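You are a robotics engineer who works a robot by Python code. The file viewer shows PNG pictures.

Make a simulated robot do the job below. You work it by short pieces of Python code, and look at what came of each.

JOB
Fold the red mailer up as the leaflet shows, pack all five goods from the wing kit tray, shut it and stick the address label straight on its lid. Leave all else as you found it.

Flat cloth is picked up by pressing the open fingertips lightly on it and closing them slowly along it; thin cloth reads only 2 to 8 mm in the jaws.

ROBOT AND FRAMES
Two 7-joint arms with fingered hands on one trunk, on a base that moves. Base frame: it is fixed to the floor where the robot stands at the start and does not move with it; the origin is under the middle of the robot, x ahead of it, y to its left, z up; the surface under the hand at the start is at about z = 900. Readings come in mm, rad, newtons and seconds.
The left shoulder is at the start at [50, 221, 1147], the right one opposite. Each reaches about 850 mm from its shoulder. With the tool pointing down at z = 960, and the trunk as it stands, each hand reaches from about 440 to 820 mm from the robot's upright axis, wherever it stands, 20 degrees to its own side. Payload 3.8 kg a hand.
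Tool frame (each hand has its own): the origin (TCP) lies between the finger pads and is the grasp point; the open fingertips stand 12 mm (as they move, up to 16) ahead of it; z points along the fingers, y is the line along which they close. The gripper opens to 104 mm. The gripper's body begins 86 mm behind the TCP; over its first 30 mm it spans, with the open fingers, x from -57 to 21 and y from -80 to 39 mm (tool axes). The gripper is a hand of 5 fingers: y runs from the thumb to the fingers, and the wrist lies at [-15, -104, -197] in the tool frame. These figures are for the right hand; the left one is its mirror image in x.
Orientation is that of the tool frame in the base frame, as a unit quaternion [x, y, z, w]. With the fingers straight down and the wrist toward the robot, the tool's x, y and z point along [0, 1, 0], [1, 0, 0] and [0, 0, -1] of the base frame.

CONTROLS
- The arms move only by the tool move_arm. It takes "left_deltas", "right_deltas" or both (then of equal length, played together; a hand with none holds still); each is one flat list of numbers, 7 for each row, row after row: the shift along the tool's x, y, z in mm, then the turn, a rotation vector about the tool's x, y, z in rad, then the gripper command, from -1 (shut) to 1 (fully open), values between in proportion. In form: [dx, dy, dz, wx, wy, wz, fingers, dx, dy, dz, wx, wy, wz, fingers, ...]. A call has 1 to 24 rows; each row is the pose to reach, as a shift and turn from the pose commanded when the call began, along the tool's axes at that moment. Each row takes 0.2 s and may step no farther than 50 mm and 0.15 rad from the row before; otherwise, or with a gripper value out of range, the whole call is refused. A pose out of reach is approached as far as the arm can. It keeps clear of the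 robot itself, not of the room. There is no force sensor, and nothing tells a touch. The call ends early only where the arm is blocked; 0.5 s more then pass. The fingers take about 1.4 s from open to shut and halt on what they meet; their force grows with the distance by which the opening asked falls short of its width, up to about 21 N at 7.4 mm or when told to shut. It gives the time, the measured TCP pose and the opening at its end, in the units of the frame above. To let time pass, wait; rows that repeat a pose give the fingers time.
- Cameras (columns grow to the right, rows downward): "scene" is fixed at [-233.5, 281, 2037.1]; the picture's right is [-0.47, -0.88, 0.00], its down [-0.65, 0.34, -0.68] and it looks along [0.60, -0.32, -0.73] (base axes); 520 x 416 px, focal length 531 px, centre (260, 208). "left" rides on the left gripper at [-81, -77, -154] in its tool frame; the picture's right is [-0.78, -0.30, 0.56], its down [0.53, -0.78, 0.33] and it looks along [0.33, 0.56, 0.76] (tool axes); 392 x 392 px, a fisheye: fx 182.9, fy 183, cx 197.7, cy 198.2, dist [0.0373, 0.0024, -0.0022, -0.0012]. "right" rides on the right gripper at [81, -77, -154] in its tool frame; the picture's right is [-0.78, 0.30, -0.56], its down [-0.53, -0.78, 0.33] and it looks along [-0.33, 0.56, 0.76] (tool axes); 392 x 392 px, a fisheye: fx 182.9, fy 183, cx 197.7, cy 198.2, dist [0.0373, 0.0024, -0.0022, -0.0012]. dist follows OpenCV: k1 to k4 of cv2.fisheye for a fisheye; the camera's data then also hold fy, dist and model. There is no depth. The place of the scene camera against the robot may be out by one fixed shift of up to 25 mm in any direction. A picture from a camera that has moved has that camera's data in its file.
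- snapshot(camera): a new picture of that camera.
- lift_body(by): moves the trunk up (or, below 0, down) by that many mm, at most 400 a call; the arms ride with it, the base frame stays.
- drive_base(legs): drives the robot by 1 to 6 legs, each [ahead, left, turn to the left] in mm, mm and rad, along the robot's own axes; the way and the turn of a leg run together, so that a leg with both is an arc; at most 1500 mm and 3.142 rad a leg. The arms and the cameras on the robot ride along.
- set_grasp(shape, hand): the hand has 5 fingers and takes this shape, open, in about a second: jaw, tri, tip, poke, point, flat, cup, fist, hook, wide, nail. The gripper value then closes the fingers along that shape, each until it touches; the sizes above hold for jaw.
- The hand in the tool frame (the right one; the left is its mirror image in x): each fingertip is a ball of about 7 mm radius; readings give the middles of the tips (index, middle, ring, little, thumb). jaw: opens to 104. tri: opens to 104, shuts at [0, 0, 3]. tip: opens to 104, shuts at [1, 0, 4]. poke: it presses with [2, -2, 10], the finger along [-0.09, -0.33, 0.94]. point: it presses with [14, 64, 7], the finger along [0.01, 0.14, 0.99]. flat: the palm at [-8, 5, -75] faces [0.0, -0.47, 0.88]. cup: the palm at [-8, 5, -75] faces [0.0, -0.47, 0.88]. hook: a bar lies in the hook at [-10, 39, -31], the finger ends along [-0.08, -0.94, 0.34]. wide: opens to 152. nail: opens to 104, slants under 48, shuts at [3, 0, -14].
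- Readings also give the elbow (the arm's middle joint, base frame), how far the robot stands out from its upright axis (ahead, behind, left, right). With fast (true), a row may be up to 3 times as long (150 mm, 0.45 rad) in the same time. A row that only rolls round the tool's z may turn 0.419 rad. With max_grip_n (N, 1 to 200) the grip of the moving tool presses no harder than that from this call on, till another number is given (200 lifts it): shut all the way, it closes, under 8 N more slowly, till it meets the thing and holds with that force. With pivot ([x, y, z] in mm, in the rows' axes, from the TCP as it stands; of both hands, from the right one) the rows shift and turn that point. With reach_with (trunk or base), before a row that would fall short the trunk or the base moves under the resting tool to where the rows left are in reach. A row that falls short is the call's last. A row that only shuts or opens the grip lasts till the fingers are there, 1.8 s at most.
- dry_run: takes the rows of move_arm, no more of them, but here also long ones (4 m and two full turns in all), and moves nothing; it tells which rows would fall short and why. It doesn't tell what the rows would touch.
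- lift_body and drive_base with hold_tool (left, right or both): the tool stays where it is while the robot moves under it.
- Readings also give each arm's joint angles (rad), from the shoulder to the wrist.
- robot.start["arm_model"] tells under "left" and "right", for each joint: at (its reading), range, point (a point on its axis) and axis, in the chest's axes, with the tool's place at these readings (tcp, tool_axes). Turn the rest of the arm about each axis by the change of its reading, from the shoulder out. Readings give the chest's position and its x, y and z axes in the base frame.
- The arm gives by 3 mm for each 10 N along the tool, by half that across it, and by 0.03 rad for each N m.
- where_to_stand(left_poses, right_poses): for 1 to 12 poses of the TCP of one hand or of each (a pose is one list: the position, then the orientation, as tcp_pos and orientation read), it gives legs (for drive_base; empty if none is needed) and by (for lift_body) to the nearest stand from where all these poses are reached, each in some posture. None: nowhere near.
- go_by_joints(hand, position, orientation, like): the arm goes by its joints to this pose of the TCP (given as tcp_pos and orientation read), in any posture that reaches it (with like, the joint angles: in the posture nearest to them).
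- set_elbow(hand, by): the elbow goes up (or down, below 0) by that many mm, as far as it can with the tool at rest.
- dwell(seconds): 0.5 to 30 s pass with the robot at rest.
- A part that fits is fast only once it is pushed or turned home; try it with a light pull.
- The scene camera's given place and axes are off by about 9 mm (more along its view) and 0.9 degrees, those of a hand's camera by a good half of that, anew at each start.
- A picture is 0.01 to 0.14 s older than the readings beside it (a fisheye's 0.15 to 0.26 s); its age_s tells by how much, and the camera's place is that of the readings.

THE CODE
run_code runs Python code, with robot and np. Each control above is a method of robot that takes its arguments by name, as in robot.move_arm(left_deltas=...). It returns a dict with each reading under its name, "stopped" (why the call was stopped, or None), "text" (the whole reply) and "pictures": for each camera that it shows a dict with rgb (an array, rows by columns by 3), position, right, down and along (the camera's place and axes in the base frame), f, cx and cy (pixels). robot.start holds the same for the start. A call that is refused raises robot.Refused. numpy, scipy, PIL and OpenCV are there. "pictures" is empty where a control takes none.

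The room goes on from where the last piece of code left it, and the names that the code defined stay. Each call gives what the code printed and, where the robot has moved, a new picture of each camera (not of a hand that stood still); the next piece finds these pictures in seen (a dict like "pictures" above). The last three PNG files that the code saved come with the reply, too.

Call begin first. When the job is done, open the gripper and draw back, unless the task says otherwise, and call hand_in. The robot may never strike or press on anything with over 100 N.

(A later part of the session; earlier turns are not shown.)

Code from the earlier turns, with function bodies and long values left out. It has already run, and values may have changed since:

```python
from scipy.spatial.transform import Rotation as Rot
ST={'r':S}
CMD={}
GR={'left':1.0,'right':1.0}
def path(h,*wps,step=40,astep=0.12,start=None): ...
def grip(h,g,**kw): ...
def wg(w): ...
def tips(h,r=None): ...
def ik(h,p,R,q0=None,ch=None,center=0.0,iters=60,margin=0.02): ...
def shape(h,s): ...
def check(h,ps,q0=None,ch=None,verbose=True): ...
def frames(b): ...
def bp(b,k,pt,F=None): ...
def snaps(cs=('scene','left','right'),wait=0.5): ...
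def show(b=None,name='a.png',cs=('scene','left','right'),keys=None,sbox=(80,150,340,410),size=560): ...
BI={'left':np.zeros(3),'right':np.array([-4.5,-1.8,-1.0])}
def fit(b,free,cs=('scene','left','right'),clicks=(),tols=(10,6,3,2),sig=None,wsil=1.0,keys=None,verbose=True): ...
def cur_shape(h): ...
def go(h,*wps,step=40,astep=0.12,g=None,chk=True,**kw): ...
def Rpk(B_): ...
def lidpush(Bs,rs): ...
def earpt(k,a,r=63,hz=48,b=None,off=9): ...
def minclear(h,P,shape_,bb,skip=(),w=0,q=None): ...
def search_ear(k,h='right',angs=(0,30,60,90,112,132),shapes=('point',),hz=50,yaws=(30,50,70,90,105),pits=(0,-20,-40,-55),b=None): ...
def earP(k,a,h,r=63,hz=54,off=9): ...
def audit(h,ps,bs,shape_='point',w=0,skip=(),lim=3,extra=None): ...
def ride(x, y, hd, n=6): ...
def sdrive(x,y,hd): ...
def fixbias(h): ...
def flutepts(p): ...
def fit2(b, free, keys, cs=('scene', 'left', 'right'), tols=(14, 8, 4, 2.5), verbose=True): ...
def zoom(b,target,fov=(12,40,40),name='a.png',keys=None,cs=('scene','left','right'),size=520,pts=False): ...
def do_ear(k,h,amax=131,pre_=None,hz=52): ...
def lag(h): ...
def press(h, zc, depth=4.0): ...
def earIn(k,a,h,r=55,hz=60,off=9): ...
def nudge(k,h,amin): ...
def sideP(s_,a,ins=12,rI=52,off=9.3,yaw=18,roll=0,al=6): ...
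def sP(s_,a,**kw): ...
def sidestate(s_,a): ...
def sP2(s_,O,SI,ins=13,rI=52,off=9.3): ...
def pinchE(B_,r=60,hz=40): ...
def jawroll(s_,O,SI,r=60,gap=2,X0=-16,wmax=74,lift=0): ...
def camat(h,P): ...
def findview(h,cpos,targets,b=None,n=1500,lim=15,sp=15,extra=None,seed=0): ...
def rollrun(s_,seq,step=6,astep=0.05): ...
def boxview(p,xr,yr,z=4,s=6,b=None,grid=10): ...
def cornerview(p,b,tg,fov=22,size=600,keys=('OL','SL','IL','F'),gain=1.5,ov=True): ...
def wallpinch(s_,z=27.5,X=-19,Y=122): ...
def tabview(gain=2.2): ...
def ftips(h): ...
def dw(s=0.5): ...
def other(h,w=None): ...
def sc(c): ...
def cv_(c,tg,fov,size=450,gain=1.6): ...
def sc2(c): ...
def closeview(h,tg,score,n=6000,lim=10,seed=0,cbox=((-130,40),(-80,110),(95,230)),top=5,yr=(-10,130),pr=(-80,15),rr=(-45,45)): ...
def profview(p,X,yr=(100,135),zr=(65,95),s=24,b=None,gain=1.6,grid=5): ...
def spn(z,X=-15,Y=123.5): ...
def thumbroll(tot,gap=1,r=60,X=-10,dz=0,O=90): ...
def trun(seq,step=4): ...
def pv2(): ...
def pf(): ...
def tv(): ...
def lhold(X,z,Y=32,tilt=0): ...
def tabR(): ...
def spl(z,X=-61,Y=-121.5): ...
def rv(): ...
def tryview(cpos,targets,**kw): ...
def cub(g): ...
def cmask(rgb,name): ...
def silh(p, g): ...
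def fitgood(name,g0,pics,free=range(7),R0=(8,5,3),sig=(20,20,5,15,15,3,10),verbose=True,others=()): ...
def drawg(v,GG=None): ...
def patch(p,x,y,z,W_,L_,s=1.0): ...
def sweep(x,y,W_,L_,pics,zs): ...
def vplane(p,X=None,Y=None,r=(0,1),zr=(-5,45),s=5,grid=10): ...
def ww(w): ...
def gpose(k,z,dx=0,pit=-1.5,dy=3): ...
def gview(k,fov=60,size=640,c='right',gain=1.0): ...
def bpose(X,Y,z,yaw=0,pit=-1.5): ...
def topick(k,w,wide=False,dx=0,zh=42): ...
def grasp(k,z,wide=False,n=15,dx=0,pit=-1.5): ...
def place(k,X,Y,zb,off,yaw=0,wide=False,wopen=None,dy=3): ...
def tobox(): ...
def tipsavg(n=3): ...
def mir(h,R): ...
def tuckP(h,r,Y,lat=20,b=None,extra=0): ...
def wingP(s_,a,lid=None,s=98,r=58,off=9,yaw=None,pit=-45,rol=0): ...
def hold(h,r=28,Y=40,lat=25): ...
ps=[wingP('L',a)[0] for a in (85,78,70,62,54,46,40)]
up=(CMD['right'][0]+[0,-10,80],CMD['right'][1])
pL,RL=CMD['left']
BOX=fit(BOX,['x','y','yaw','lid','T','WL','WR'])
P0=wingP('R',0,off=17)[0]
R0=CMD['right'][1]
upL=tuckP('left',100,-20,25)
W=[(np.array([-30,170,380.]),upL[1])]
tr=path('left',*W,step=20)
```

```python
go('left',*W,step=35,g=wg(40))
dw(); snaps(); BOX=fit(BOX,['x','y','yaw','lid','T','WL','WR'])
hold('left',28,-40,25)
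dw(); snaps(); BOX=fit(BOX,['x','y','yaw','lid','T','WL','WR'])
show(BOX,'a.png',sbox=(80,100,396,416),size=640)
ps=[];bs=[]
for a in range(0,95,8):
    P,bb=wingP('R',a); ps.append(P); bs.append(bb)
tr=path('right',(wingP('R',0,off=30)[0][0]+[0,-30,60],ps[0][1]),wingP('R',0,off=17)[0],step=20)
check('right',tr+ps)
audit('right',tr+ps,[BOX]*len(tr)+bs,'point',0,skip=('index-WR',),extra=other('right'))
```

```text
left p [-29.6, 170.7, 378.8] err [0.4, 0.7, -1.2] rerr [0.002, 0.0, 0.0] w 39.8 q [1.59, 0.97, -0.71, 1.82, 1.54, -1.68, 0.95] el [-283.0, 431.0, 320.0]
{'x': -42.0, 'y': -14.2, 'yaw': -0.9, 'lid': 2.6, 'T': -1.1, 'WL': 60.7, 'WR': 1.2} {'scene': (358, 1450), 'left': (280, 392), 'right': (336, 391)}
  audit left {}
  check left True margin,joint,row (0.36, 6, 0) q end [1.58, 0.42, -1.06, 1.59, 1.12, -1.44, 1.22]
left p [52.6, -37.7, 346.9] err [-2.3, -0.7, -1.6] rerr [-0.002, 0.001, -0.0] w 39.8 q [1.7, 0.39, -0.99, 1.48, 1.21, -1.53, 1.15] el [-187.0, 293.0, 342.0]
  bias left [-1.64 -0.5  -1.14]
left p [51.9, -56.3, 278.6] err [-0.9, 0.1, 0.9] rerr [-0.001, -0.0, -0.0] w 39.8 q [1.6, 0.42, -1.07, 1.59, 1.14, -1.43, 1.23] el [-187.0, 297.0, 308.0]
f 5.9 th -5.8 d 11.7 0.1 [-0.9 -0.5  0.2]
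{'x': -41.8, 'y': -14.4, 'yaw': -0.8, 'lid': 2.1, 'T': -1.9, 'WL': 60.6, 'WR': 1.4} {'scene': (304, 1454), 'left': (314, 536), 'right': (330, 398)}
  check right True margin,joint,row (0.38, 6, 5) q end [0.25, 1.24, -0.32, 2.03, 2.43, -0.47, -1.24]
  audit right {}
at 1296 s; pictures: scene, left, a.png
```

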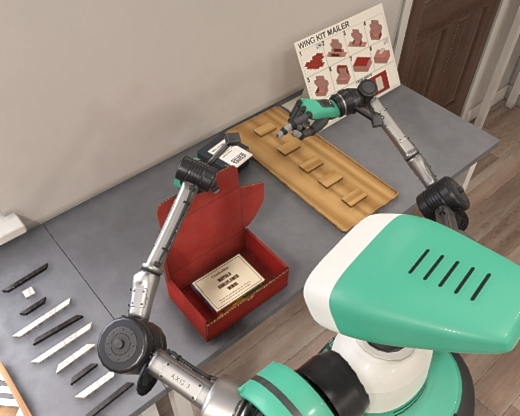

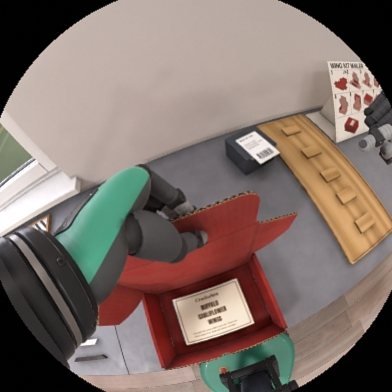

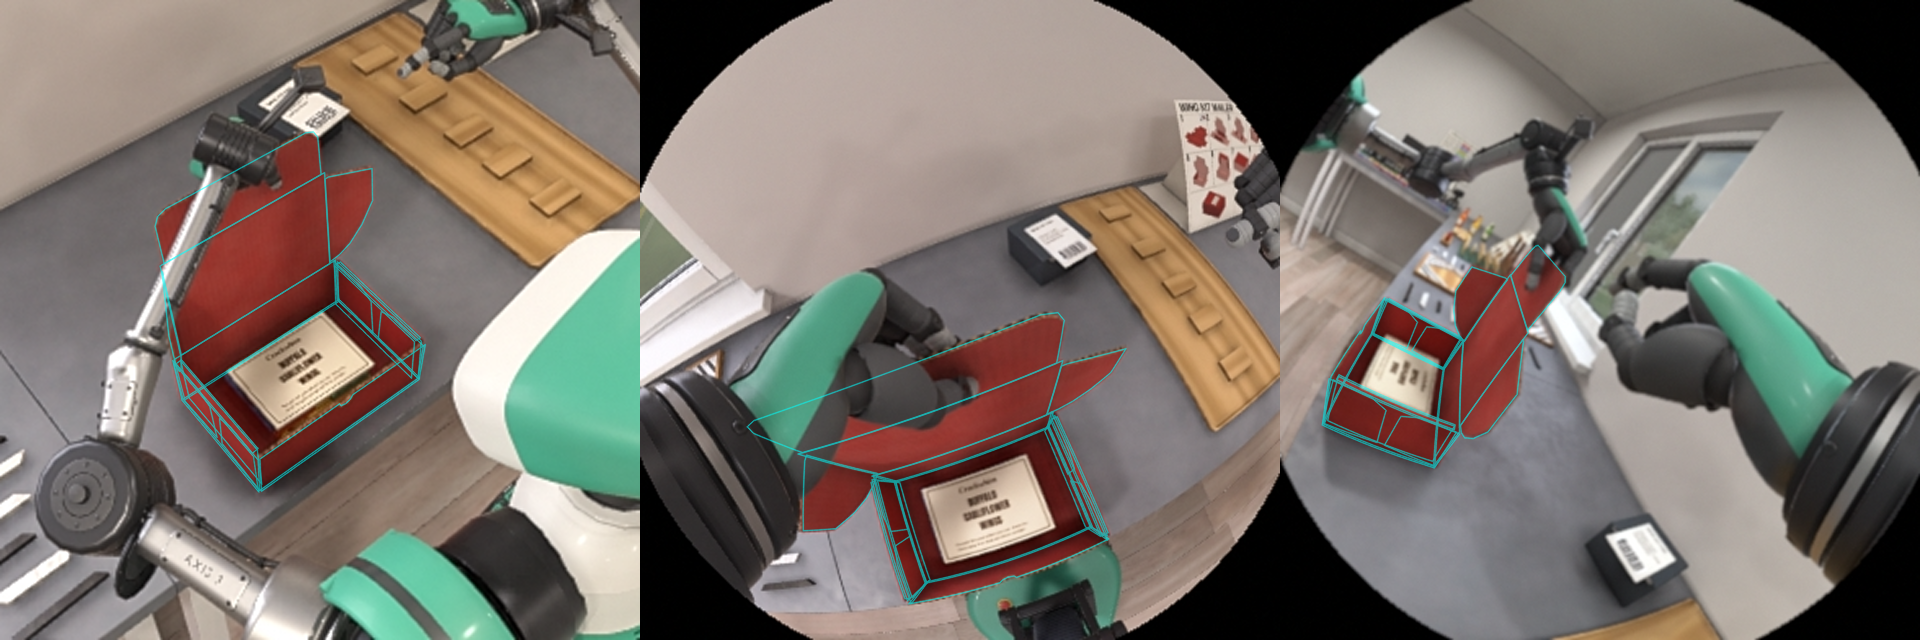

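```python
go('right',(wingP('R',0,off=30)[0][0]+[0,-30,60],ps[0][1]),wingP('R',0,off=22)[0],step=25)
fixbias('right')
go('right',wingP('R',0,off=17)[0],*[wingP('R',a)[0] for a in range(0,49,8)],step=10); dw()
snaps(); BOX['WR']=48; BOX=fit(BOX,['x','y','yaw','lid','T','WL','WR'])
show(BOX,'a.png',sbox=(80,100,396,416),size=640)
```

```text
right p [77.9, -231.2, 134.9] err [0.4, 3.2, -0.4] rerr [0.0, -0.005, -0.003] w 96.0 q [1.04, 0.66, -0.59, 0.89, 2.28, -1.52, -1.47] el [-260.0, -406.0, 189.0]
  bias right [ 0.32  2.87 -0.91]
right p [5.2, -223.3, 138.2] err [0.8, 1.0, -0.3] rerr [0.002, 0.003, -0.001] w 0.0 q [0.47, 1.07, -0.37, 1.7, 2.41, -0.9, -1.3] el [-390.0, -490.0, 175.0]
{'x': -41.9, 'y': -14.3, 'yaw': -0.8, 'lid': 2.8, 'T': -4.3, 'WL': 60.1, 'WR': 45.4} {'scene': (307, 1556), 'left': (306, 542), 'right': (408, 478)}
at 1303 s; pictures: scene, right, a.png
```

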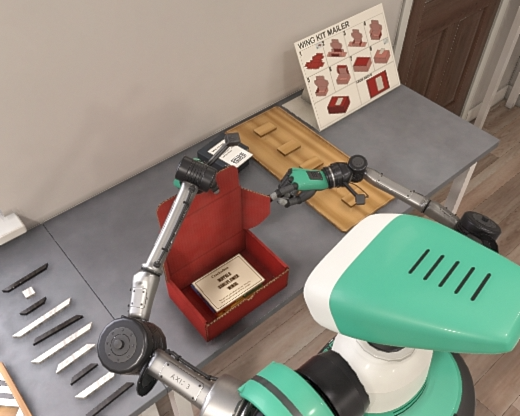

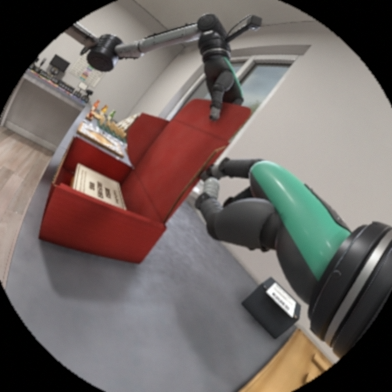

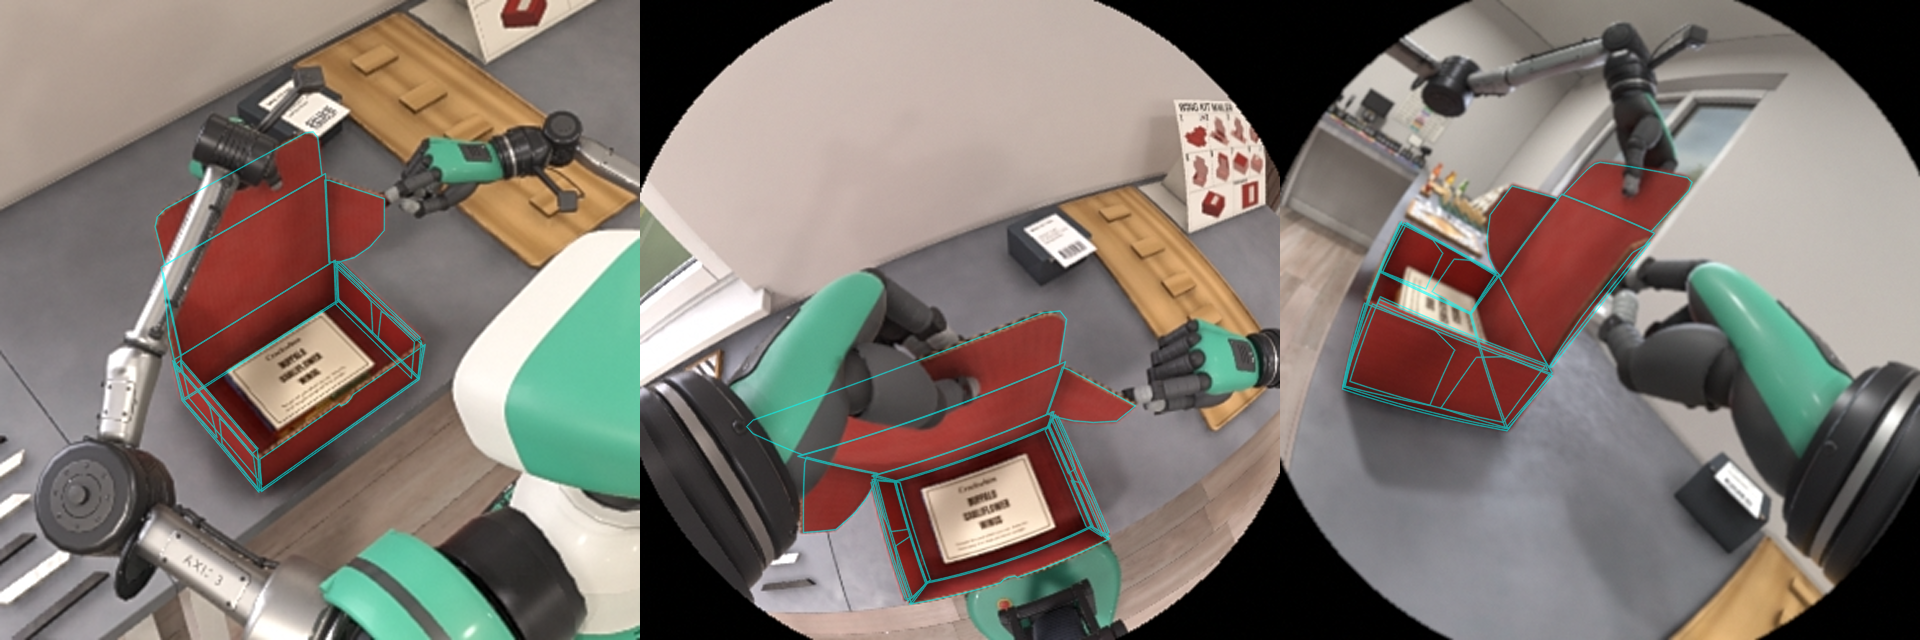

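```python
go('right',*[wingP('R',a)[0] for a in (56,64,72,80,86,92)],step=10); dw(); dw()
snaps(); BOX['WR']=90; BOX=fit(BOX,['x','y','yaw','lid','T','WL','WR'])
show(BOX,'a.png',sbox=(80,100,396,416),size=640)
```

```text
right p [-26.7, -182.7, 137.8] err [-0.3, 0.7, -0.8] rerr [0.004, -0.002, 0.002] w 96.0 q [0.22, 1.24, -0.3, 2.06, 2.42, -0.44, -1.24] el [-433.0, -511.0, 209.0]
{'x': -40.0, 'y': -14.0, 'yaw': -0.5, 'lid': 3.7, 'T': -5.7, 'WL': 60.2, 'WR': 91.6} {'scene': (289, 1516), 'left': (280, 503), 'right': (473, 608)}
at 1306 s; pictures: scene, right, a.png
```

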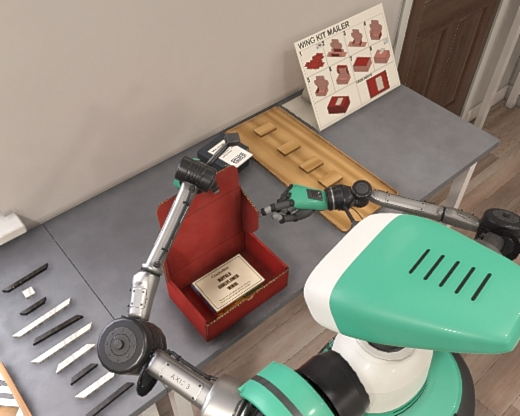

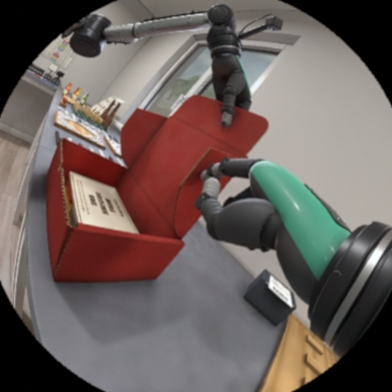

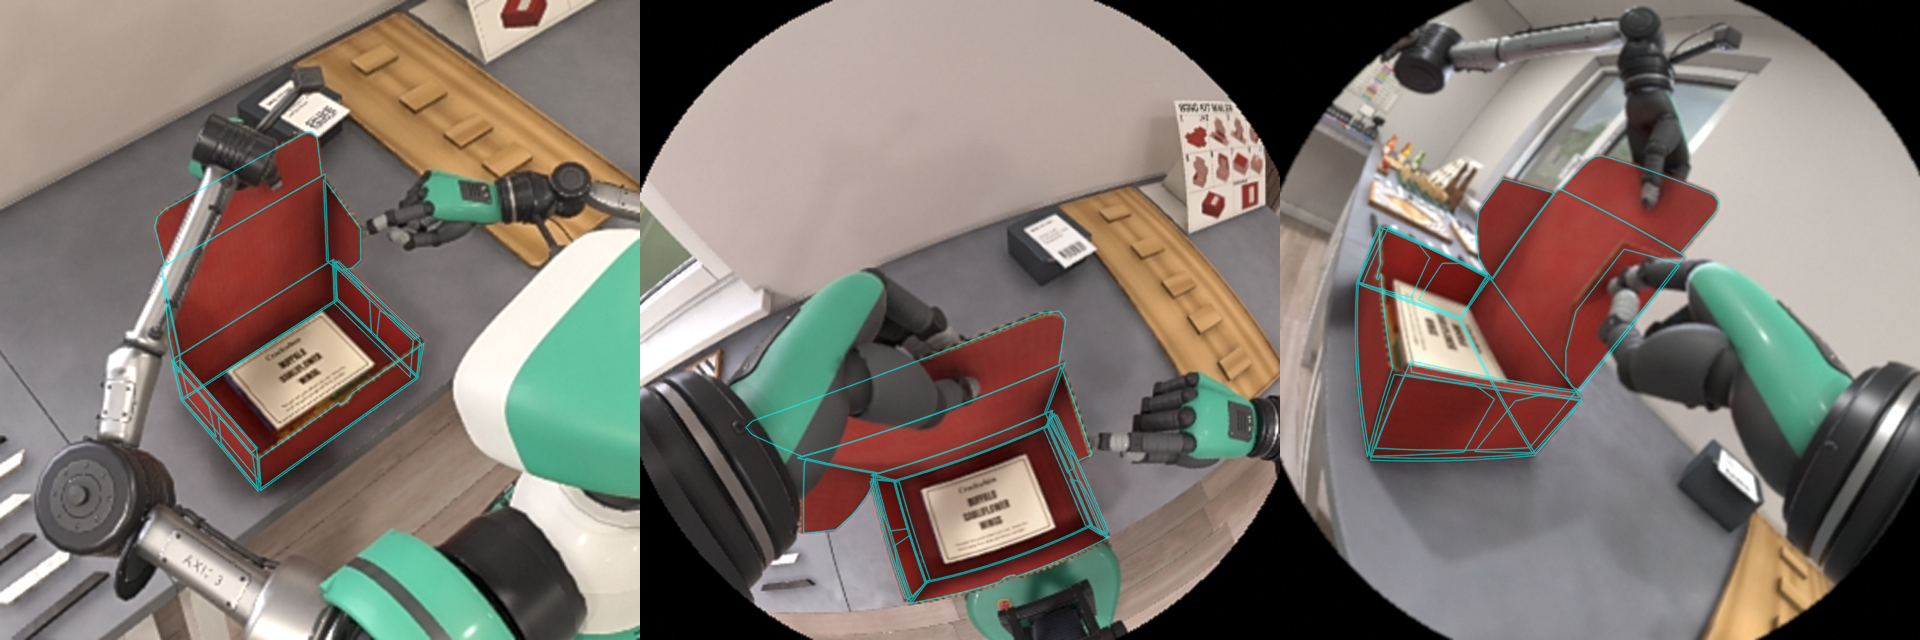

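```python
go('right',*[wingP('R',a)[0] for a in (85,78,70,62,54,46,40)],step=10)
pR,RR=CMD['right']
go('right',(pR+[-10,-50,20],RR),step=25)
grip('left',wg(30),verbose=False); dw(); dw()
snaps(); BOX['WR']=60; BOX=fit(BOX,['x','y','yaw','lid','T','WL','WR'])
show(BOX,'a.png',sbox=(80,100,396,416),size=640)
ps=[];bs=[]
for T in range(0,100,8):
    bb=dict(BOX,T=T); ps.append(tuckP('left',58,0,20,bb)); bs.append(bb)
check('left',ps)
try: audit('left',ps,bs,'jaw',3,skip=('*-T',),extra=other('left'))
except Exception as e: print(e)
print([np.round(p[0]).tolist() for p in ps])
```

```text
right p [13.9, -227.4, 139.1] err [0.2, 1.3, 1.6] rerr [0.005, -0.002, 0.001] w 96.4 q [0.57, 1.0, -0.41, 1.58, 2.4, -1.03, -1.32] el [-372.0, -479.0, 170.0]
right p [4.5, -275.1, 157.0] err [0.8, 3.6, -0.5] rerr [0.004, -0.001, 0.001] w 96.4 q [0.55, 1.08, -0.34, 1.53, 2.48, -1.13, -1.35] el [-384.0, -493.0, 187.0]
{'x': -40.1, 'y': -14.4, 'yaw': -0.9, 'lid': 3.7, 'T': -4.9, 'WL': 62.2, 'WR': 61.4} {'scene': (301, 1513), 'left': (317, 575), 'right': (359, 402)}
  check left True margin,joint,row (0.15, 4, 7) q end [1.11, 0.75, -1.61, 2.07, -1.41, -1.27, 2.05]
  audit left {}
[[51.0, -17.0, 308.0], [43.0, -17.0, 307.0], [34.0, -17.0, 305.0], [26.0, -17.0, 303.0], [18.0, -16.0, 299.0], [11.0, -16.0, 294.0], [5.0, -16.0, 288.0], [-1.0, -16.0, 281.0], [-5.0, -16.0, 273.0], [-8.0, -16.0, 265.0], [-10.0, -16.0, 257.0], [-11.0, -16.0, 248.0], [-11.0, -16.0, 240.0]]
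at 1312 s; pictures: scene, right, left, a.png
```

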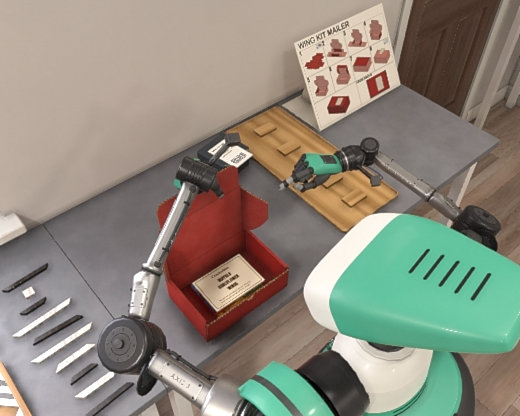

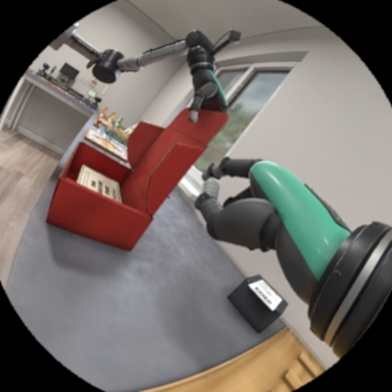

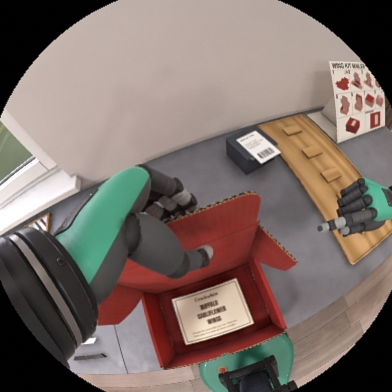

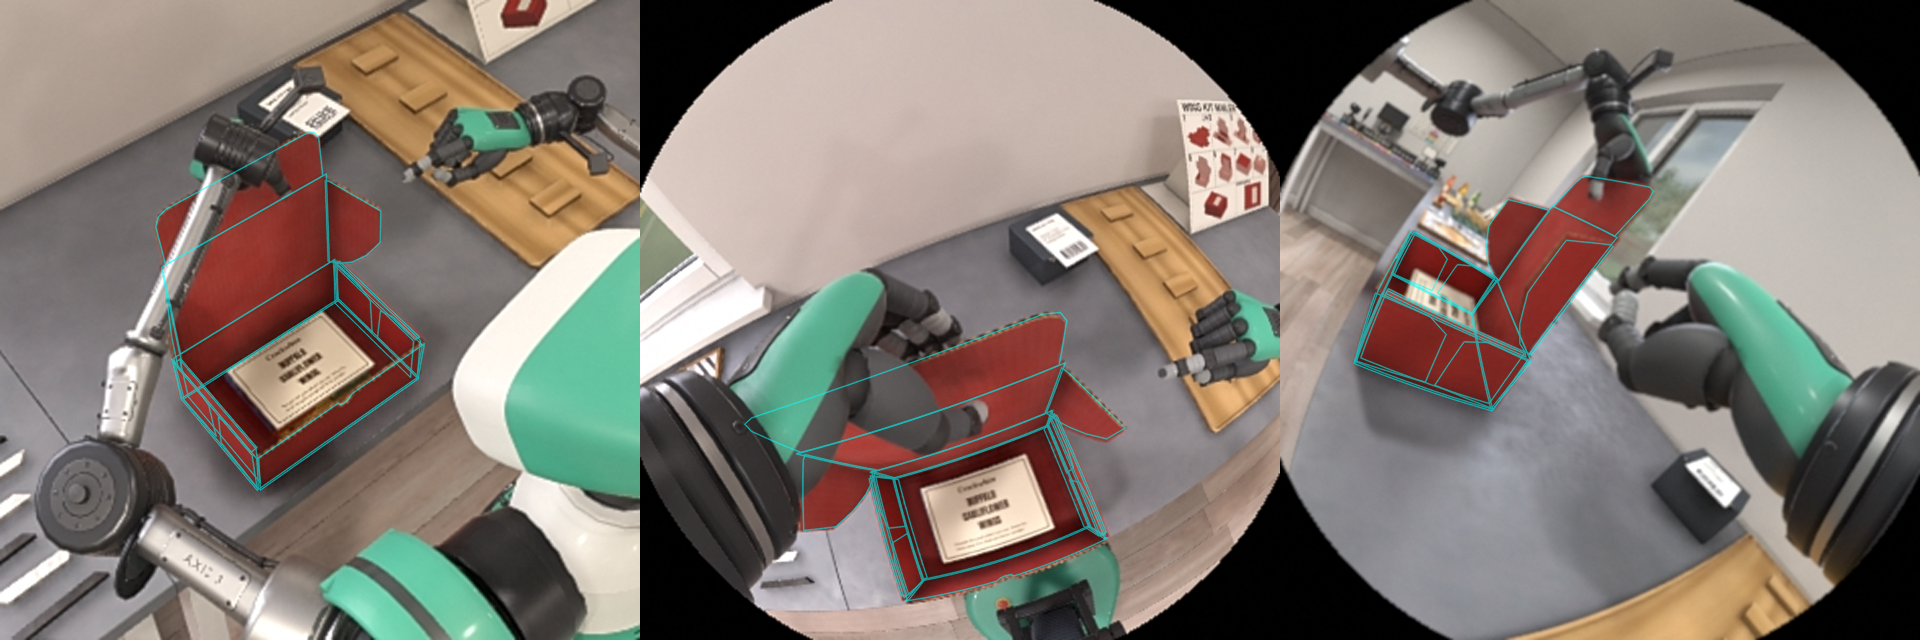

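```python
BOX['T']=-2; BOX['lid']=2.8; BOX['x']=-41.3
go('left',tuckP('left',55,0,20),step=12); fixbias('left'); go('left',tuckP('left',55,0,20),step=12); dw()
grip('left',wg(14),verbose=False); dw(); grip('left',-1,verbose=False); dw(); dw()
print(ftips('left'),ST['r']['left_width'],lag('left'))
F=frames(BOX); R_,t_=F['T']
print(np.round((np.array(tips('left'))-t_)@R_-[323.5,0,0],1))
q=np.array(ST['r']['left_joint angles'])
for T in range(0,100,8):
    q,e,er=ik('left',*tuckP('left',55,0,20,dict(BOX,T=T)),q); print(T,np.round(q,2).tolist(),round(e,1))
snaps(); show(BOX,'a.png',sbox=(80,100,396,416),size=640)
```

```text
left p [54.6, -17.5, 302.2] err [-1.1, -0.5, -2.4] rerr [-0.0, -0.005, -0.001] w 32.1 q [1.66, 0.45, -1.05, 1.54, 1.19, -1.53, 1.12] el [-191.0, 306.0, 326.0]
  bias left [-1.31 -0.69 -2.13]
left p [55.8, -17.2, 304.2] err [0.4, -0.3, -1.4] rerr [0.0, -0.005, 0.001] w 32.1 q [1.67, 0.45, -1.05, 1.54, 1.19, -1.53, 1.12] el [-193.0, 306.0, 324.0]
f 4.7 th -8.6 d 13.3 0.0 [ 0.19  0.05 -1.76]
[[57.8 -5.4 -5.4]
 [53.4  9.  -6.8]
 [50.9 24.7 -6.5]
 [56.4 43.6 -4.9]
 [58.2 -1.4  7. ]]
0 [1.66, 0.47, -1.05, 1.58, 1.17, -1.52, 1.14] 0.0
8 [1.63, 0.54, -1.07, 1.75, 1.06, -1.46, 1.2] 0.0
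16 [1.6, 0.6, -1.09, 1.9, 0.93, -1.4, 1.27] 0.0
24 [1.57, 0.66, -1.12, 2.03, 0.78, -1.35, 1.34] 0.0
32 [1.53, 0.71, -1.15, 2.15, 0.59, -1.31, 1.41] 0.0
40 [1.48, 0.74, -1.2, 2.24, 0.38, -1.28, 1.48] 0.0
48 [1.42, 0.77, -1.26, 2.31, 0.14, -1.25, 1.55] 0.0
56 [1.35, 0.79, -1.32, 2.35, -0.12, -1.23, 1.61] 0.0
64 [1.29, 0.81, -1.38, 2.35, -0.39, -1.21, 1.68] 0.0
72 [1.22, 0.81, -1.44, 2.32, -0.67, -1.19, 1.75] 0.0
80 [1.16, 0.8, -1.5, 2.27, -0.93, -1.18, 1.85] 0.1
88 [1.12, 0.78, -1.54, 2.18, -1.18, -1.2, 1.95] 0.1
96 [1.1, 0.75, -1.58, 2.07, -1.39, -1.25, 2.05] 0.1
at 1320 s; pictures: scene, left, a.png
```

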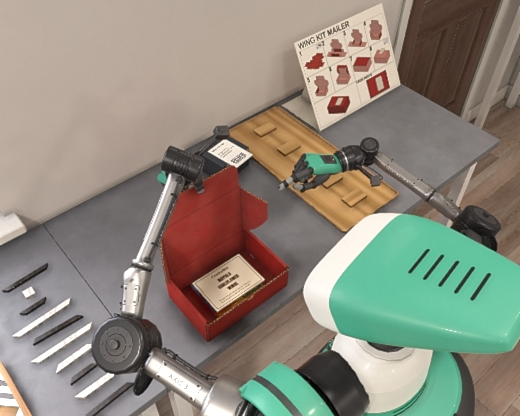

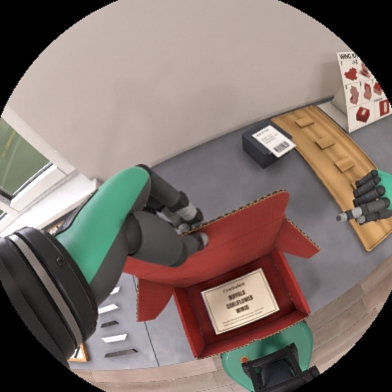

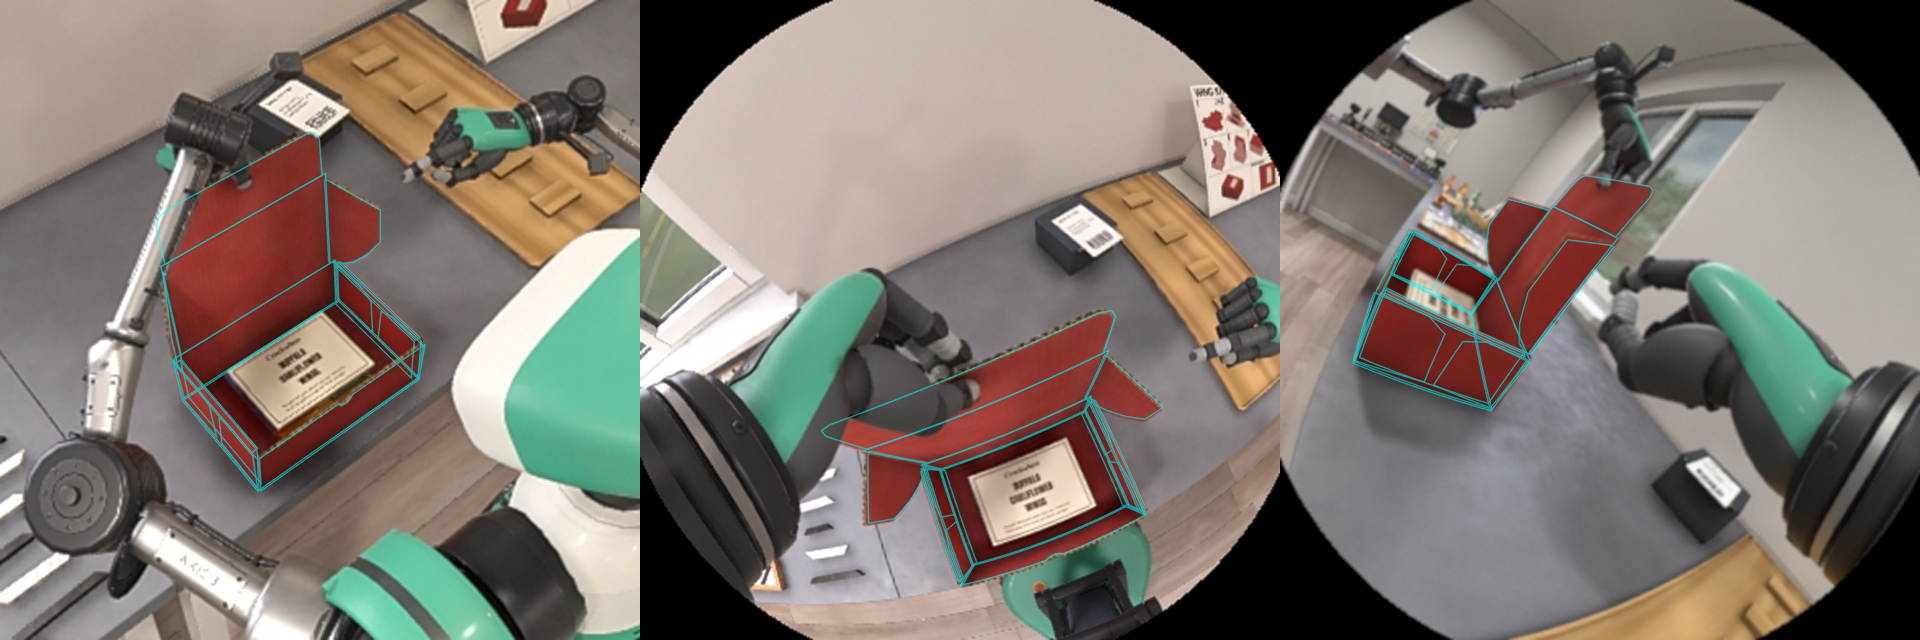

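```python
B0=dict(BOX)
TP=lambda T,**k: tuckP('left',55,0,20,dict(B0,T=T,**k))
go('left',*[TP(T) for T in range(3,41,5)],step=8); dw(); dw()
snaps(); BOX['T']=38; BOX=fit(BOX,['x','y','yaw','lid','T','WL','WR'])
F=frames(BOX); R_,t_=F['T']
print(np.round((np.array(tips('left'))-t_)@R_-[323.5,0,0],1))
show(BOX,'a.png',sbox=(80,100,396,416),size=640)
```

```text
left p [12.5, -16.6, 299.7] err [-4.0, -0.4, 5.7] rerr [0.001, -0.006, -0.012] w 0.0 q [1.48, 0.73, -1.17, 2.22, 0.44, -1.28, 1.45] el [-233.0, 376.0, 281.0]
{'x': -42.7, 'y': -17.3, 'yaw': 0.4, 'lid': 10.5, 'T': 6.5, 'WL': 56.0, 'WR': 60.2} {'scene': (286, 1545), 'left': (319, 478), 'right': (379, 419)}
[[58.8 -8.9 -4. ]
 [54.2  8.8 -6.3]
 [50.  25.7 -6.6]
 [55.  44.5 -5.5]
 [54.5 -1.3  5.9]]
at 1324 s; pictures: scene, left, a.png
```

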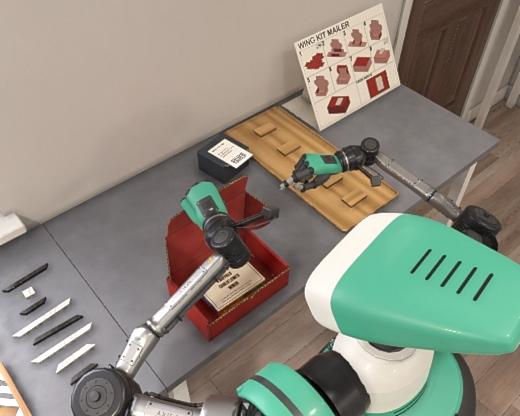

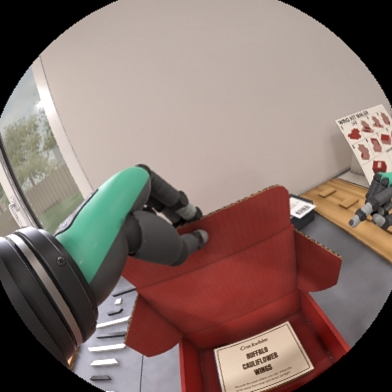

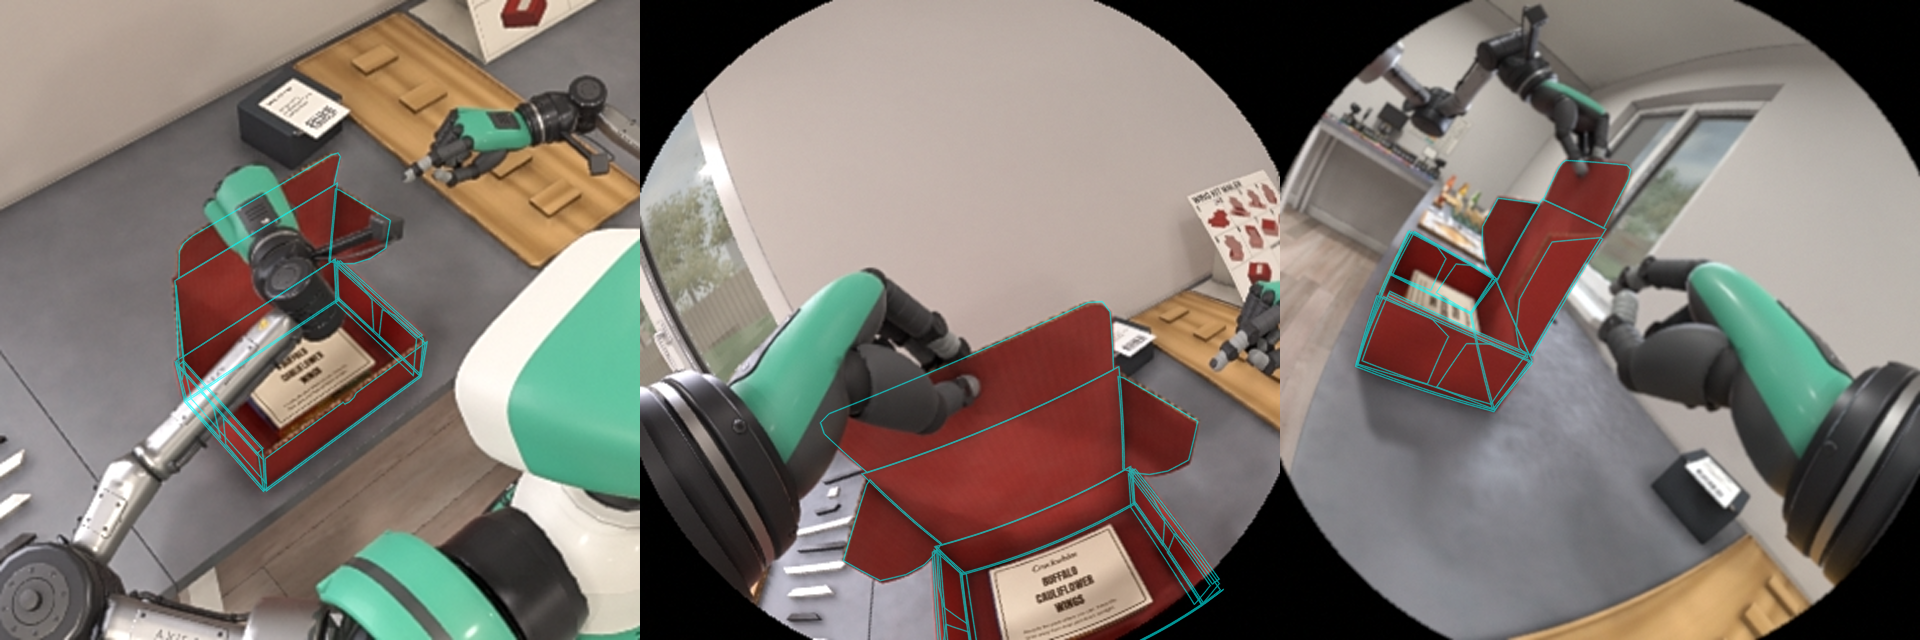

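```python
TPx=lambda T,ex: tuckP('left',55,0,20,dict(B0,T=T),extra=ex)
for ex in (6,12,18,24):
    go('left',TPx(37,ex),step=8,verbose=False); dw()
    e=lag('left')-BI['left']; print(ex,np.round(e,1))
    if e[2]<2.5: break
dw(); snaps(); 
b1=fit(dict(BOX),['x','y','yaw','lid','T','WL','WR'])
b2=fit(dict(BOX,T=37,lid=3),['x','y','yaw','lid','T','WL','WR'])
show(b2,'a.png',sbox=(80,100,396,416),size=640)
```

```text
6 [-3.   0.2  7.3]
12 [-1.4  1.6  5. ]
18 [-2.  -1.3  3.5]
24 [-2.   1.3  2. ]
{'x': -32.7, 'y': -17.4, 'yaw': 4.8, 'lid': 8.3, 'T': 27.5, 'WL': 56.2, 'WR': 59.7} {'scene': (293, 1456), 'left': (352, 391), 'right': (382, 431)}
{'x': -32.8, 'y': -17.4, 'yaw': 4.8, 'lid': 8.2, 'T': 27.6, 'WL': 56.3, 'WR': 59.8} {'scene': (292, 1456), 'left': (352, 391), 'right': (382, 431)}
at 1332 s; pictures: scene, left, a.png
```

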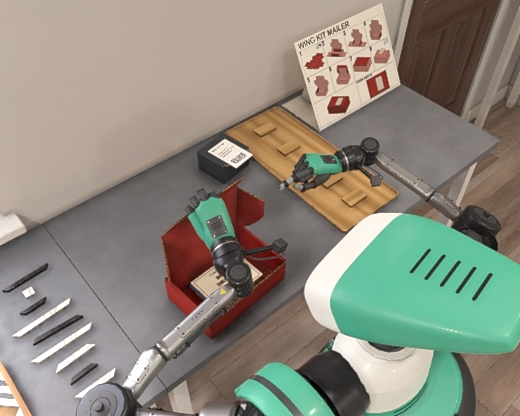

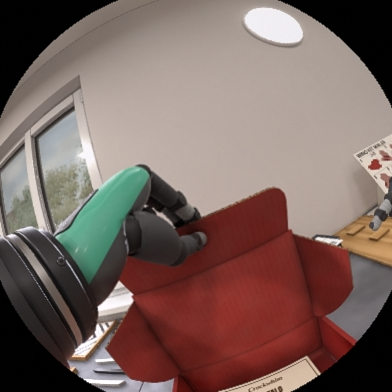

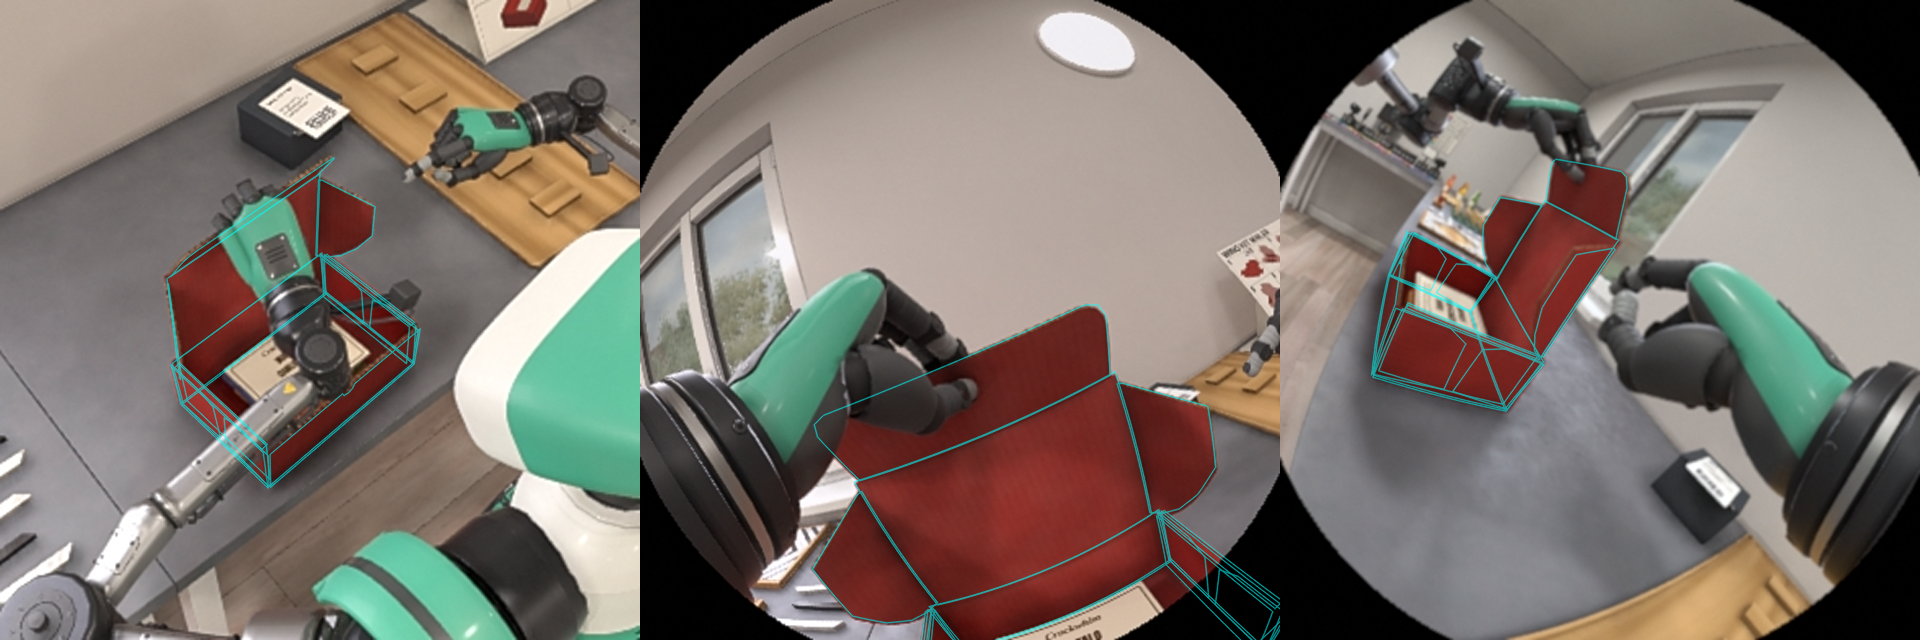

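```python
BOX=b2
Ts=[42,47,52,57,62,67]; ex=lambda T: np.interp(T,[37,92],[24,0])
ps=[TPx(T,ex(T)) for T in Ts]
audit('left',ps,[dict(BOX,T=T-8) for T in Ts],'jaw',3,skip=('*-T',),extra=other('left'))
for P in ps:
    go('left',P,step=8,verbose=False); print(np.round(lag('left')-BI['left'],1))
dw(); snaps(); BOX=fit(dict(BOX,T=60),['x','y','yaw','lid','T','WL','WR'])
F=frames(BOX); R_,t_=F['T']
print(np.round((np.array(tips('left'))-t_)@R_-[323.5,0,0],1))
show(BOX,'a.png',sbox=(80,100,396,416),size=640)
```

```text
audit left {}
[-0.7 -0.1  2.4]
[-0.9  0.4  3.8]
[-1.5 -0.4  4.9]
[-2.1 -0.2  4.1]
[-2.9 -0.8  4.3]
[-1.4 -0.7  4.5]
{'x': -28.2, 'y': -17.3, 'yaw': 7.2, 'lid': 8.8, 'T': 55.0, 'WL': 52.6, 'WR': 56.8} {'scene': (315, 1543), 'left': (288, 410), 'right': (378, 427)}
[[ 59.1 -11.7  -2.7]
 [ 51.4   7.6  -4.8]
 [ 49.   22.1  -5. ]
 [ 54.2  41.8  -2. ]
 [ 54.1  -3.4   8.5]]
at 1339 s; pictures: scene, left, a.png
```

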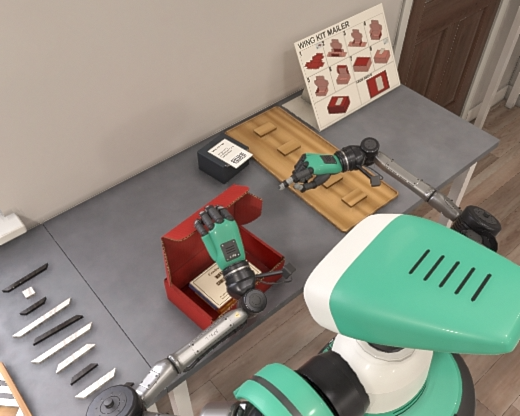

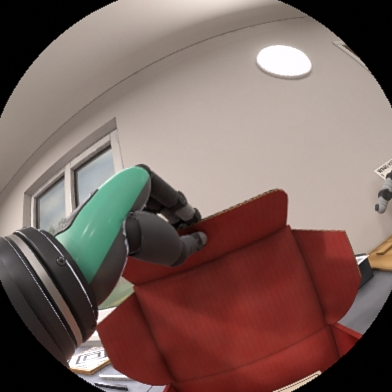

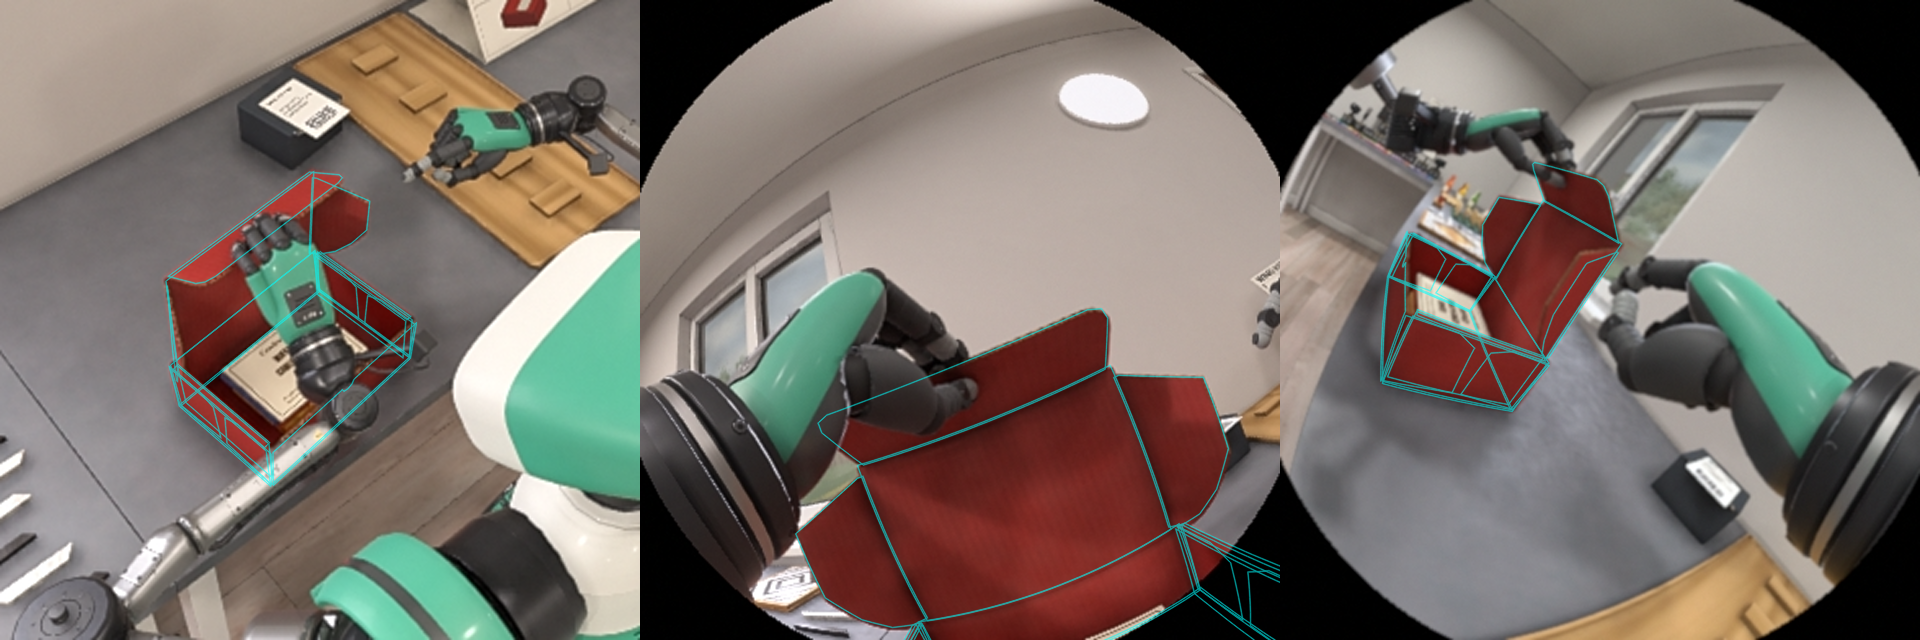

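```python
B1=dict(BOX); R_,t_=frames(B1)['T']
p0,R0=CMD['left']; pt=p0+R0@np.array([3,0,3.5]); loc=(pt-t_)@R_; print(loc)
Rend=TPx(92,4)[1]
def TQ(T):
    u=(T-B1['T'])/(92-B1['T']); Rr=R0@Rot.from_rotvec(Rot.from_matrix(R0.T@Rend).as_rotvec()*u).as_matrix()
    bb=dict(B1,T=T,lid=B1['lid']-2*u); return (bp(bb,'T',loc)-Rr@np.array([3,0,3.5]),Rr),bb
Ts=[60,66,72,78,84,88]
ps=[TQ(T)[0] for T in Ts]; check('left',ps)
audit('left',ps,[TQ(T)[1] for T in Ts],'jaw',3,skip=('*-T',),extra=other('left'))
for P in ps:
    go('left',P,step=8,verbose=False); print(np.round(lag('left')-BI['left'],1))
dw(); snaps(); BOX=fit(dict(BOX,T=88),['x','y','yaw','lid','T','WL','WR'])
F=frames(BOX); R_,t_=F['T']
print(np.round((np.array(tips('left'))-t_)@R_-[323.5,0,0],1))
show(BOX,'a.png',sbox=(80,100,396,416),size=640)
```

```text
[375.06  -0.81   0.92]
  check left True margin,joint,row (0.27, 4, 0) q end [1.18, 0.67, -1.66, 2.07, -1.25, -1.4, 1.88]
  audit left {}
[ 0.2 -0.8  3.2]
[0.3 1.  3.7]
[-1.6  1.4  3.1]
[-0.8 -1.5  2.1]
[-1.8 -0.7  2.7]
[-1.9 -0.3  1.2]
{'x': -26.9, 'y': -18.2, 'yaw': 6.7, 'lid': 6.5, 'T': 90.6, 'WL': 51.5, 'WR': 57.6} {'scene': (257, 1453), 'left': (309, 495), 'right': (353, 393)}
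[[60.5 -7.9 -3.5]
 [54.9  6.7 -4.6]
 [52.1 23.6 -4.6]
 [57.9 43.1 -2.7]
 [58.6 -1.7  8.8]]
at 1348 s; pictures: scene, left, a.png
```

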